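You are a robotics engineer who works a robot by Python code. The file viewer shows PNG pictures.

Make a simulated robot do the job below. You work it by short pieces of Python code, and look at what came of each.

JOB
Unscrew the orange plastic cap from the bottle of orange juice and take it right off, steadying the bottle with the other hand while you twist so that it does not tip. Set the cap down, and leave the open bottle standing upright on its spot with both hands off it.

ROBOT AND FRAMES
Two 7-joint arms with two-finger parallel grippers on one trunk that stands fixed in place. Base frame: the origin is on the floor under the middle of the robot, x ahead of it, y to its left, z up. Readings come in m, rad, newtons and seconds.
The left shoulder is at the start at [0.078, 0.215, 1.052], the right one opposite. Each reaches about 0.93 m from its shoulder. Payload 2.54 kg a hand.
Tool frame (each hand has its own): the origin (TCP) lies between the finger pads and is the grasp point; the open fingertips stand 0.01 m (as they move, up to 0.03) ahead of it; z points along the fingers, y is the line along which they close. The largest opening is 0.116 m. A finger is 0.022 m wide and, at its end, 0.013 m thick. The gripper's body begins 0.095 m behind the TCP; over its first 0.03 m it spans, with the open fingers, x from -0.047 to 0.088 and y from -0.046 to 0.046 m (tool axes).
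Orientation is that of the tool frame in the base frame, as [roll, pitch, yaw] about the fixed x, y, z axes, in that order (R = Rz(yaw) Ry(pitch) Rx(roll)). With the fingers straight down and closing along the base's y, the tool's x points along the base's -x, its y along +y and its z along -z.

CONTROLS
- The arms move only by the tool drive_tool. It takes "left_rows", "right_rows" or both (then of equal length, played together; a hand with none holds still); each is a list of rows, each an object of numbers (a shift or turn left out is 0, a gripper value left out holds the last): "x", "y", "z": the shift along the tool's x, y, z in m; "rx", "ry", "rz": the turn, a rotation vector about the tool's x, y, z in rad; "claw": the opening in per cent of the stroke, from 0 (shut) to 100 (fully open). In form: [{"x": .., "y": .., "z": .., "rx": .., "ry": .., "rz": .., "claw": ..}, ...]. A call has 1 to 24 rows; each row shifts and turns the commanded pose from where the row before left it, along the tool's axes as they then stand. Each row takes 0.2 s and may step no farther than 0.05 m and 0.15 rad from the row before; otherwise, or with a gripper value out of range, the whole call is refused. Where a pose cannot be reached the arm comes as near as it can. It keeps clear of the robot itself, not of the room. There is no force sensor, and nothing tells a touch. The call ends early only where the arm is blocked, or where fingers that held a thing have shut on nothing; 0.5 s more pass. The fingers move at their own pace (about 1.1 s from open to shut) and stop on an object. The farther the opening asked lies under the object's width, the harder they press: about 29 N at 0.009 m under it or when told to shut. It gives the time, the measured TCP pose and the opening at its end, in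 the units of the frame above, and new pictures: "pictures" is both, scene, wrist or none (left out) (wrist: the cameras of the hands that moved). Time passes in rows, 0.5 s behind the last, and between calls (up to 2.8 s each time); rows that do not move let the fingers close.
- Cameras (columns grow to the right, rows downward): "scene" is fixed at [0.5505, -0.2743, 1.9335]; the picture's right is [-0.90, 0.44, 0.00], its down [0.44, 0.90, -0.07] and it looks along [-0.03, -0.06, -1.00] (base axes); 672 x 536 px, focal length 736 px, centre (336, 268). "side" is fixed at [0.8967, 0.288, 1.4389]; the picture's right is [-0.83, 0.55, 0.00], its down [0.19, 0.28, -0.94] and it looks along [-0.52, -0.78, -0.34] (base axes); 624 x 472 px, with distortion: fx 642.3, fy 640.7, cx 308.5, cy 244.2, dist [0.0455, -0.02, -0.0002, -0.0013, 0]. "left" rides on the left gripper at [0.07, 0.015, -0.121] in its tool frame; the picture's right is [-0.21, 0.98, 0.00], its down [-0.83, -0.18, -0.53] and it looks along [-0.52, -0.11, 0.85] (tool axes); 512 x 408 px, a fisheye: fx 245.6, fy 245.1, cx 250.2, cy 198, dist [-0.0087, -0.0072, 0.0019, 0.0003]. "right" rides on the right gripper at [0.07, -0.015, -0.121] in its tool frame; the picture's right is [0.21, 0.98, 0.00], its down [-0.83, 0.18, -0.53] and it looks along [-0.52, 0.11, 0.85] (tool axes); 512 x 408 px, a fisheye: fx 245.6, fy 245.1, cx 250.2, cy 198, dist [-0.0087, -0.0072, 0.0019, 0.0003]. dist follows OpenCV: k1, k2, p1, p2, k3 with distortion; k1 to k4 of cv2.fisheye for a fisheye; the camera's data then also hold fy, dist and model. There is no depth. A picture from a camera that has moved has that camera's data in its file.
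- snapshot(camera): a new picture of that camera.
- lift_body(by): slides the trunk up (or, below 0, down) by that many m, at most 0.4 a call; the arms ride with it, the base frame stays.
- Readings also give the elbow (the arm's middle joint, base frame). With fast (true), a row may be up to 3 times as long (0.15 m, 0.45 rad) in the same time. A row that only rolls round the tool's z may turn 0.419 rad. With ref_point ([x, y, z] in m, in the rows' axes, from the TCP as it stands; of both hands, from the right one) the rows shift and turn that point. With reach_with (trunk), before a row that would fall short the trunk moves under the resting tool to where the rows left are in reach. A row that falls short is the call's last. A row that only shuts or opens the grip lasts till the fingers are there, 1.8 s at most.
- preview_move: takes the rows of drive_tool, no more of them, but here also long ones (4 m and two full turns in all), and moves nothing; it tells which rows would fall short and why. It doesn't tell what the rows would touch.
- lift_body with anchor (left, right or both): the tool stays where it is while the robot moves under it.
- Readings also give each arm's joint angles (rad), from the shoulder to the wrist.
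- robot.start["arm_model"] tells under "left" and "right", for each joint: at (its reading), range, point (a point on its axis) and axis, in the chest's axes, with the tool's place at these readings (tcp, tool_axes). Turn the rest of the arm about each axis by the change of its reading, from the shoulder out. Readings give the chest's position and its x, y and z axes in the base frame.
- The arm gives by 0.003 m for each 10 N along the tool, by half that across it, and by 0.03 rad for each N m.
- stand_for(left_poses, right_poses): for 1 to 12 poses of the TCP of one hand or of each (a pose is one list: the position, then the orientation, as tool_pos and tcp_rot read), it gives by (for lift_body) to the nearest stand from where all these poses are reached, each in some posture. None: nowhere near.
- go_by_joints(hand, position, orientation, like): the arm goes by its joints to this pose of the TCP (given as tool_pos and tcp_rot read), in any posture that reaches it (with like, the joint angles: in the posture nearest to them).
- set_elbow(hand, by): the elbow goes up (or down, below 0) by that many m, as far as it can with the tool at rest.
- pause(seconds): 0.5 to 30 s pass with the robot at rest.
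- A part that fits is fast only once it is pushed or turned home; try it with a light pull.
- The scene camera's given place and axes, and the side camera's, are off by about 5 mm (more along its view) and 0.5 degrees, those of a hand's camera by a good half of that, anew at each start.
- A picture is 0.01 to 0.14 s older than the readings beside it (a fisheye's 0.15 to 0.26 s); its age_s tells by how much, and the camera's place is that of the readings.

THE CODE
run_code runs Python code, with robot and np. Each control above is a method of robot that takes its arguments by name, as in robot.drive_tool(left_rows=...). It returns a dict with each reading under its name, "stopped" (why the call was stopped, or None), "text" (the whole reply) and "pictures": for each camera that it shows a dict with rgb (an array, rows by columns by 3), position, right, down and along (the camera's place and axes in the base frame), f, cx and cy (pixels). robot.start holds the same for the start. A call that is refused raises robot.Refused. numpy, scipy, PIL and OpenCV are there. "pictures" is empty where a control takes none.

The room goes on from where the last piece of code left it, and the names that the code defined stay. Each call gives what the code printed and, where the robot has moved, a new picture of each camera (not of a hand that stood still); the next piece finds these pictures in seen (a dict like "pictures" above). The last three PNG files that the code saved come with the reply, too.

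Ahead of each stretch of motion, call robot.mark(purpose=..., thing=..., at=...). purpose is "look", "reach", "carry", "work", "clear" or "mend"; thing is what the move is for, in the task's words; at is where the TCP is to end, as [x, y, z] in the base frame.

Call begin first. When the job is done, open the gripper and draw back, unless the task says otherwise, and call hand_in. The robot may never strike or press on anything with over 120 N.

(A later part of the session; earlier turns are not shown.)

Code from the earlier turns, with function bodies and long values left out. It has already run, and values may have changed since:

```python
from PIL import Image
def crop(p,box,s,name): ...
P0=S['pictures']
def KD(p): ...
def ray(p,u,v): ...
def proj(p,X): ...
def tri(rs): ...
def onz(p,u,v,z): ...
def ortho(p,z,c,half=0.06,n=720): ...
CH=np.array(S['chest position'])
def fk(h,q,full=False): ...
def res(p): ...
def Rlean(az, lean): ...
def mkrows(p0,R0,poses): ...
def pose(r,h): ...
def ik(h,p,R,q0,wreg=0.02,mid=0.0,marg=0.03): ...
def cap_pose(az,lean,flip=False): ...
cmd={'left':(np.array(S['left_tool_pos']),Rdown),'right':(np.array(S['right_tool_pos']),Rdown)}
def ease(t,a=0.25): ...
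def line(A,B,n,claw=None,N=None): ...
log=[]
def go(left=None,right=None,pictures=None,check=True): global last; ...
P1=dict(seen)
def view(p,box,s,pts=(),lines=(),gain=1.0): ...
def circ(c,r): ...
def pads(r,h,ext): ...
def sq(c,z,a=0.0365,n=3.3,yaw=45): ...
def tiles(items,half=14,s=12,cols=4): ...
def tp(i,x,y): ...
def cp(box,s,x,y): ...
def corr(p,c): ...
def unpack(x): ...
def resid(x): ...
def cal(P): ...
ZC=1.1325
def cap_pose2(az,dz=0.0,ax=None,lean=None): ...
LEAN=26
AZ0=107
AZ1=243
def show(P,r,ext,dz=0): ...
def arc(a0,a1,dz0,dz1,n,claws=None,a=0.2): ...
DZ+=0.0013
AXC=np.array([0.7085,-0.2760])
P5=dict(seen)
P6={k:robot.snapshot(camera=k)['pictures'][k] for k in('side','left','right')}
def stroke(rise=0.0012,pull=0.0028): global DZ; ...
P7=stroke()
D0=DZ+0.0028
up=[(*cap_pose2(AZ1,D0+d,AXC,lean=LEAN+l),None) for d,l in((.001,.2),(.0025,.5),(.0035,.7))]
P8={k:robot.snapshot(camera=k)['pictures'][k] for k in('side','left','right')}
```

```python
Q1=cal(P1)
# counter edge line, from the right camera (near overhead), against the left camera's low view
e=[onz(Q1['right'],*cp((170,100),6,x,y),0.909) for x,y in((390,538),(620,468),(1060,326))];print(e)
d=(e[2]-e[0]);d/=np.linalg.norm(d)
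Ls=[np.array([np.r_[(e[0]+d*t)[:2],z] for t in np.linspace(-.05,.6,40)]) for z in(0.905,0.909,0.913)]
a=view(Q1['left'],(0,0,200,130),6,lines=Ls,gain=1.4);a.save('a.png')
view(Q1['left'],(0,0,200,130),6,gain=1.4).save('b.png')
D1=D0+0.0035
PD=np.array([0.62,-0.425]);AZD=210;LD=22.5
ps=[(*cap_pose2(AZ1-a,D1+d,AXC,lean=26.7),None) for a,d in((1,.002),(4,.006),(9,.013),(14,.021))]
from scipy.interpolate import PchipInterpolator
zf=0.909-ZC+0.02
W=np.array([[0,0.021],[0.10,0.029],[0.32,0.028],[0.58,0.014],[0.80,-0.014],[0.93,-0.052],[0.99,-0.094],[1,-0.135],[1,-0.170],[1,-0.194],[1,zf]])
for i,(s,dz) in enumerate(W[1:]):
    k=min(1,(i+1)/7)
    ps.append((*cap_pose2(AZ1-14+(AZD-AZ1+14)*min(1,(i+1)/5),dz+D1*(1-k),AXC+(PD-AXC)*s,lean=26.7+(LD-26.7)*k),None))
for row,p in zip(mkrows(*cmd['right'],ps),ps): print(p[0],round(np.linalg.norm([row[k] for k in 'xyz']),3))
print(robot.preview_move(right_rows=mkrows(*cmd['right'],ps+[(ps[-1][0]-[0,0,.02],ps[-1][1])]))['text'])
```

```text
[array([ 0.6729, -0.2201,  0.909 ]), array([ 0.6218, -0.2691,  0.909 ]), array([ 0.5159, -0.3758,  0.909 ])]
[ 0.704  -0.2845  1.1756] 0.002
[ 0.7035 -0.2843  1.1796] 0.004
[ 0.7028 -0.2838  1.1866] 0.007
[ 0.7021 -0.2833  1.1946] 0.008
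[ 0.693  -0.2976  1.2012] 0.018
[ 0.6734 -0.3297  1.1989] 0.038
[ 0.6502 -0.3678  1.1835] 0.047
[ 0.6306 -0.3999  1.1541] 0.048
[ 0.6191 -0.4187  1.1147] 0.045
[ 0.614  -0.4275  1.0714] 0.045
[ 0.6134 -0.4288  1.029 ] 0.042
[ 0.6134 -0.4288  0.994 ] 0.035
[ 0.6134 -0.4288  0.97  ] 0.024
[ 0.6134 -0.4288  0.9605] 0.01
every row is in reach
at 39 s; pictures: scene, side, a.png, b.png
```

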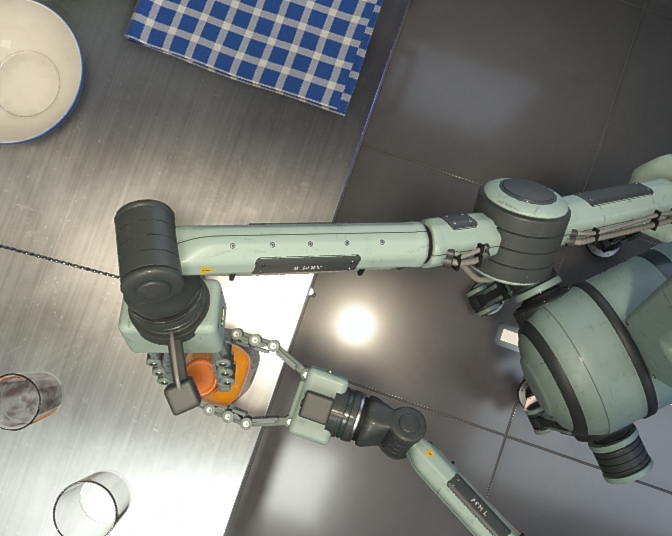

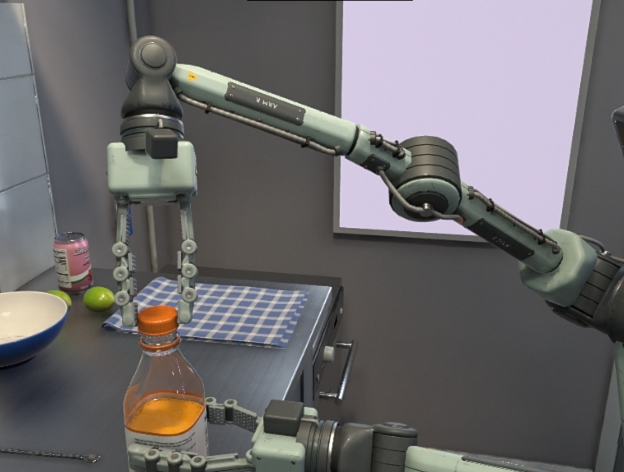

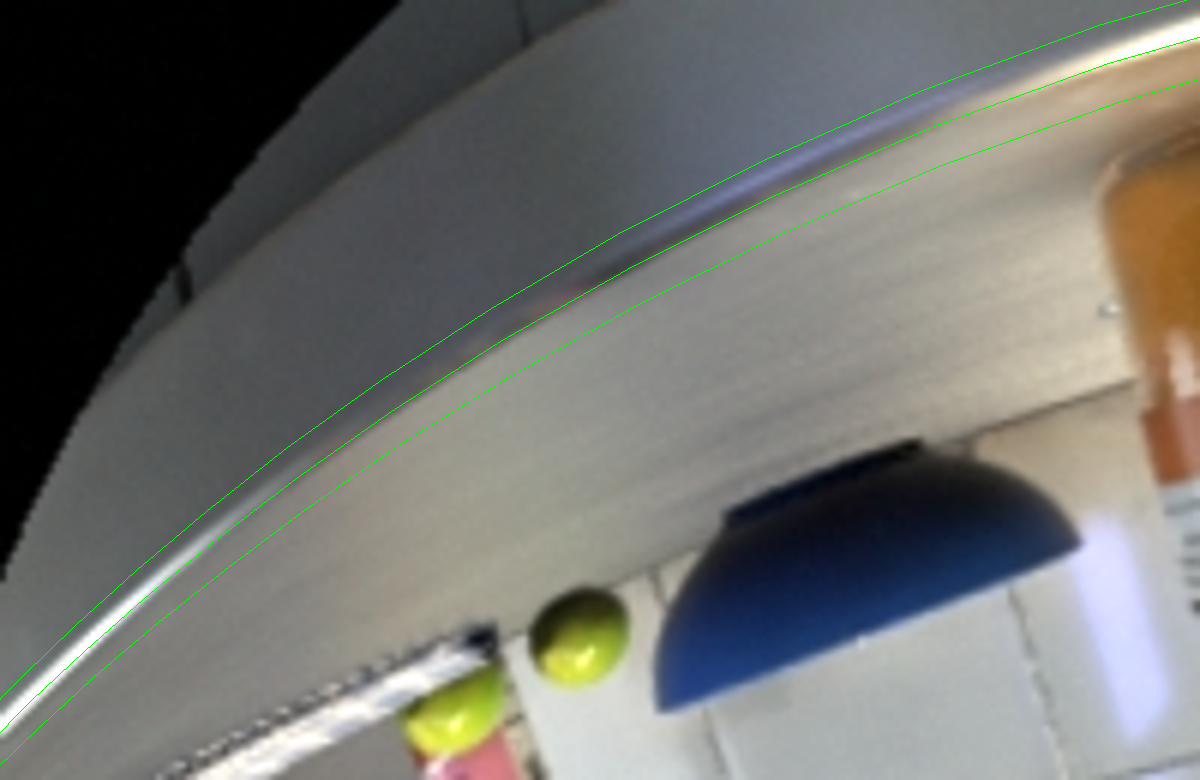

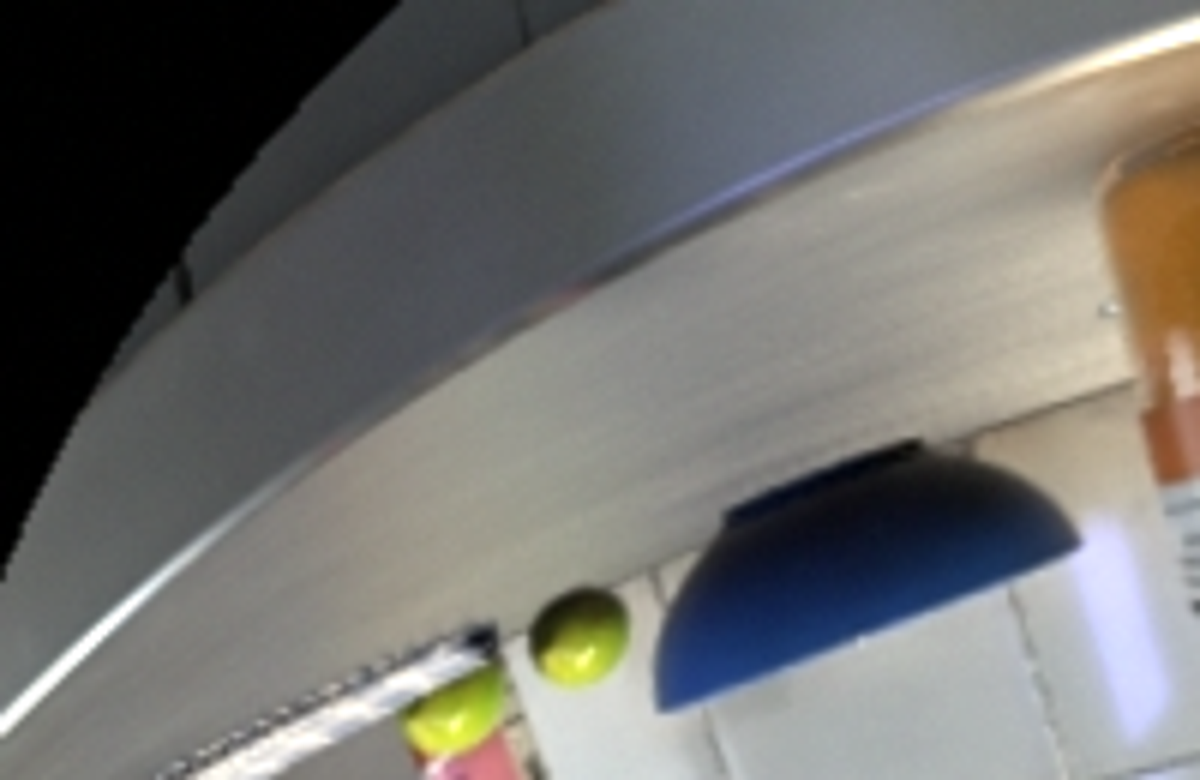

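```python
pe,Re,_=ps[-1]
pp=ps[:-1]+[(np.r_[pe[:2],z],Re,None) for z in(0.954,0.9455,0.942,0.9405)]
robot.mark(purpose='carry',thing='orange plastic cap',at=pp[-1][0].tolist())
r=go(right=pp)
P9={k:robot.snapshot(camera=k)['pictures'][k] for k in('side','left','right')}
Q=cal(P9);print(proj(Q['left'],[*PD,.915]),proj(Q['side'],[*PD,.915]))
view(Q['left'],(0,70,140,210),7,lines=[circ([*PD,.909],.02)],gain=1.6).save('a.png')
view(Q['side'],(110,300,300,472),5,gain=1.4).save('b.png')
```

```text
t 42.8 stopped None chest [0.0472, -0.0002, 1.0541]
  left [ 0.7069 -0.2718  1.016 ] err [ 0.001  -0.0002  0.001 ] [-0.001 -0.001 -0.002] w 0.0725 [1.728, 0.017, -1.894, 1.344, -0.241, -0.55, 2.112]
  right [ 0.6146 -0.4303  0.9427] err [ 0.0012 -0.0015  0.0022] [-0.    -0.003  0.004] w 0.04 [2.217, -0.098, 2.136, 1.475, 1.253, 1.276, -1.716]
[[ 40.3687 104.6697]] [[193.2174 416.3708]]
at 43 s; pictures: scene, right, left, side, a.png, b.png
```

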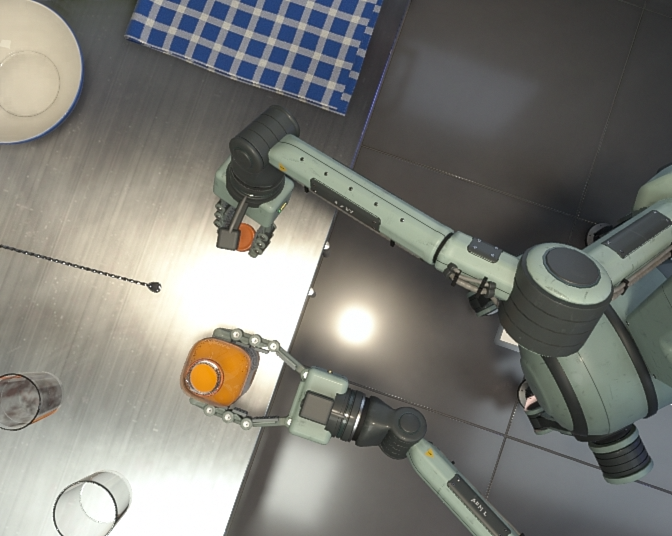

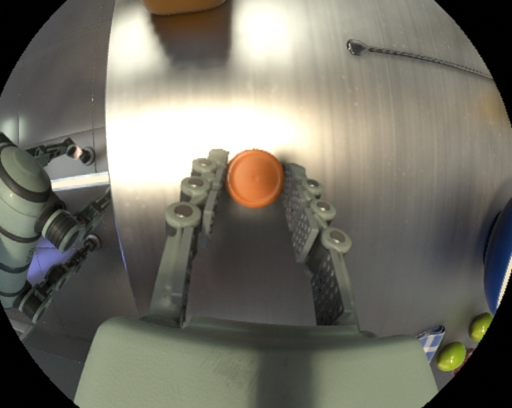

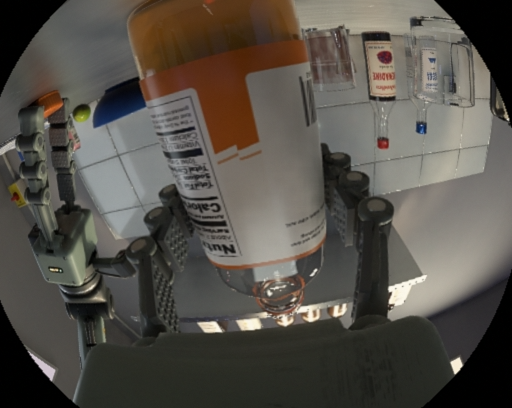

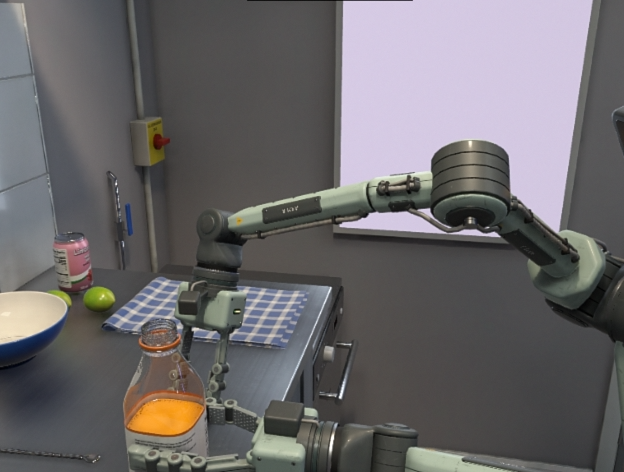

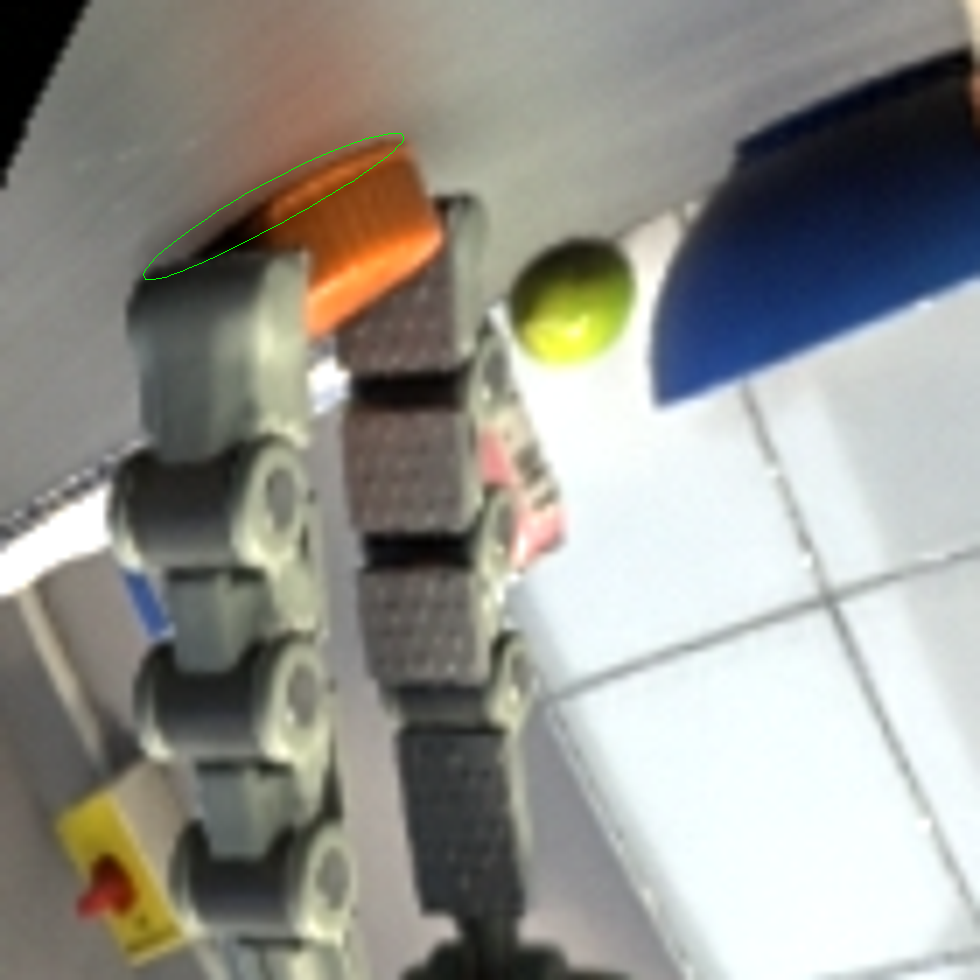

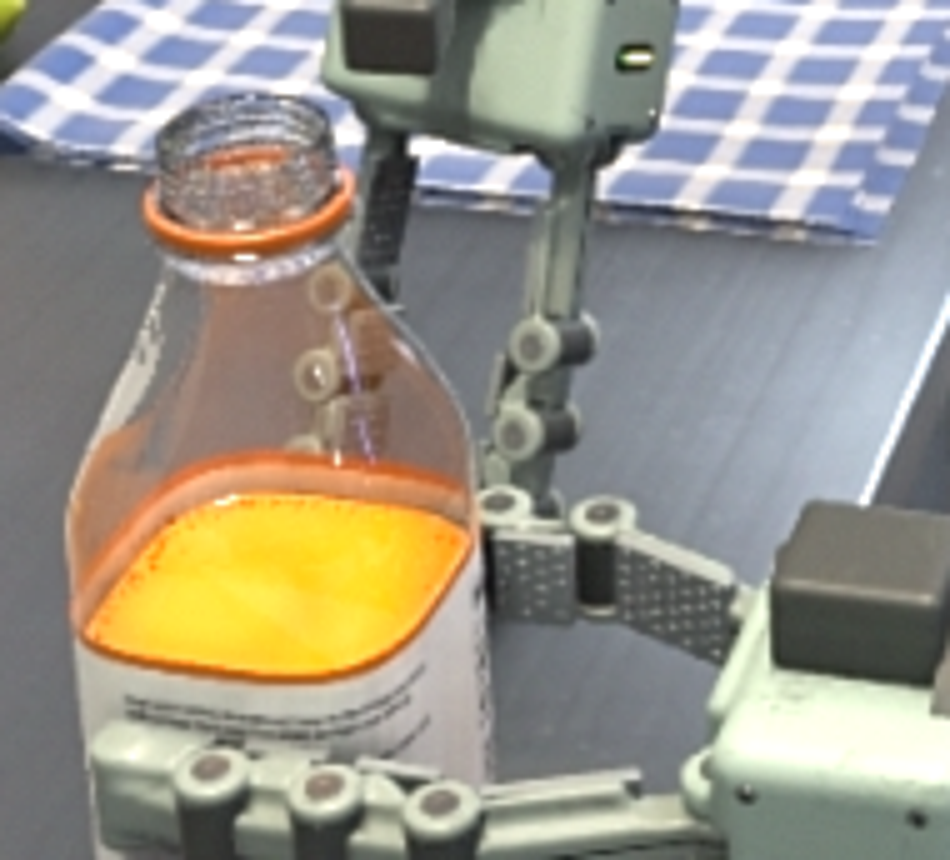

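```python
pr,Rr=cmd['right'];pl,Rl=cmd['left']
pr2=pr-[0,0,0.0015]
endR=pr2-Rr[:,2]*0.15; endL=pl-Rl[:,2]*0.15+[0,0,0.02]
RR=[(pr2,Rr,45),(pr2,Rr,65)]+line((pr2,Rr),(endR,Rr),8,(65,100))
LL=[(pl,Rl,72),(pl,Rl,100)]+line((pl,Rl),(endL,Rl),8)
t=robot.preview_move(right_rows=mkrows(pr,Rr,RR),left_rows=mkrows(pl,Rl,LL))['text'];print(t);assert 'every row' in t
robot.mark(purpose='carry',thing='orange plastic cap',at=pr2.tolist())
go(right=[(pr2,Rr,None)])
robot.mark(purpose='clear',thing='orange plastic cap and bottle of orange juice',at=endR.tolist())
r=go(left=LL,right=RR)
PA={k:robot.snapshot(camera=k)['pictures'][k] for k in('scene','side','left','right')}
Image.fromarray(np.hstack([np.array(view(P['scene'],(160,210,290,420),4)) for P in(P0,PA)])).save('a.png')
Image.fromarray(np.hstack([np.array(view(P['side'],(100,300,240,472),4,gain=1.3)) for P in(P0,PA)])).save('b.png')
```

```text
every row is in reach
t 43.3 stopped None chest [0.0471, -0.0001, 1.0541]
  left [ 0.7068 -0.2718  1.016 ] err [ 0.0009 -0.0002  0.001 ] [-0.002 -0.003 -0.001] w 0.0725 [1.728, 0.017, -1.894, 1.344, -0.243, -0.55, 2.112]
  right [ 0.6145 -0.4303  0.9426] err [ 0.0011 -0.0015  0.0036] [-0.    -0.006  0.001] w 0.04 [2.217, -0.096, 2.138, 1.478, 1.257, 1.274, -1.719]
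t 47.2 stopped None chest [0.0477, -0.0003, 1.0536]
  left [ 0.6006 -0.1664  1.0342] err [ 0.0008 -0.0009 -0.0008] [-0.001 -0.002 -0.004] w 0.1161 [1.857, 0.36, -1.925, 1.96, -0.182, -0.798, 2.04]
  right [ 0.5647 -0.4585  1.0766] err [ 0.001 -0.001 -0.001] [ 0.     0.001 -0.   ] w 0.1141 [2.41, -0.073, 1.991, 1.393, 1.079, 1.506, -1.644]
at 47 s; pictures: scene, right, left, side, a.png, b.png
```

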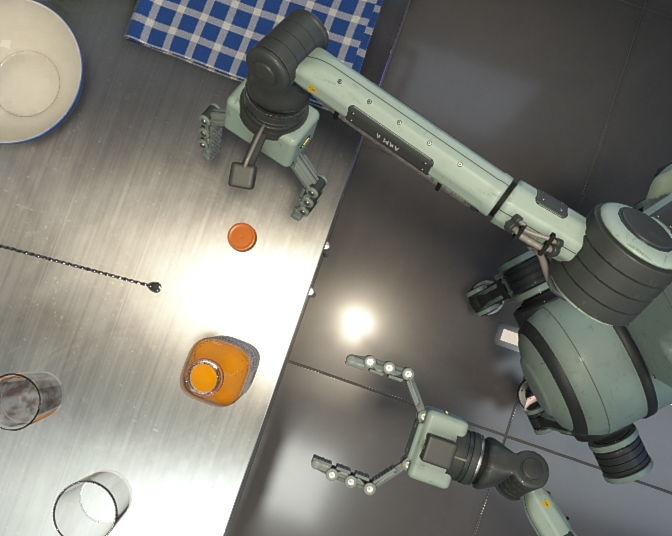

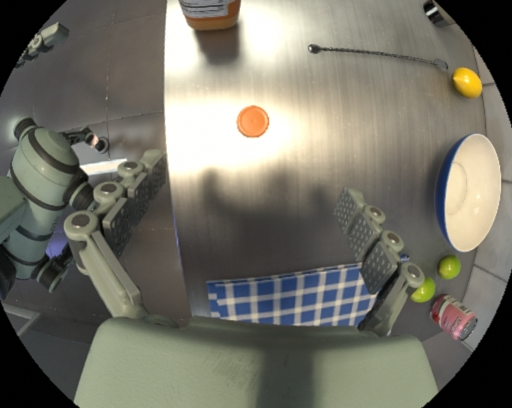

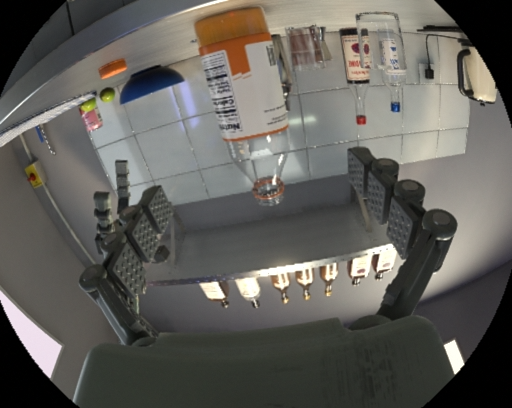

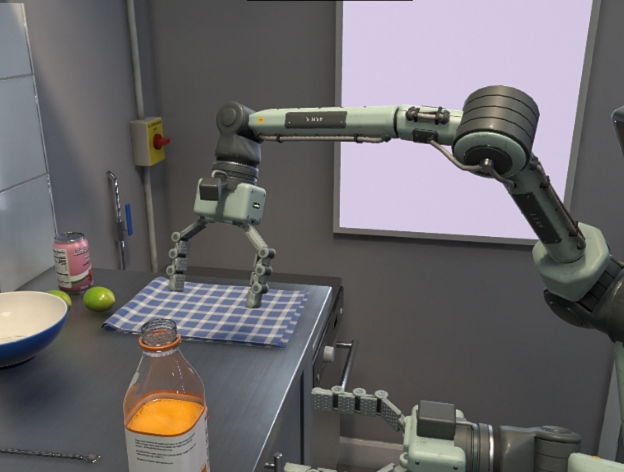

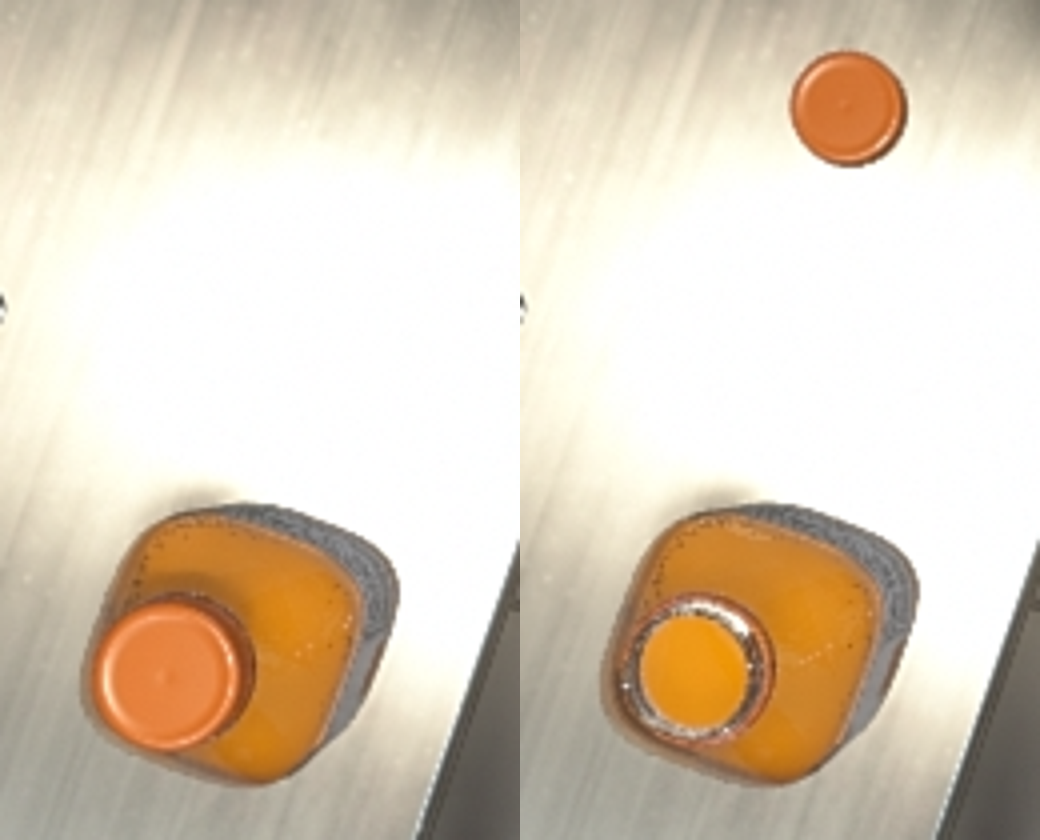

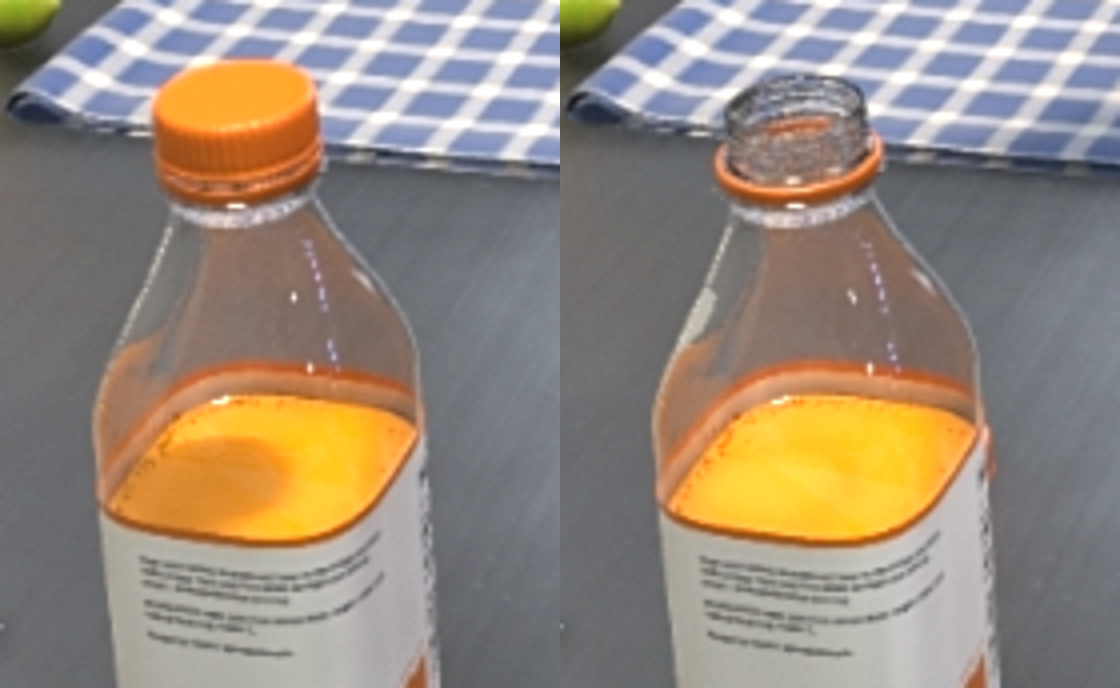

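Request:
hand_in()

```text
Handed in.
```

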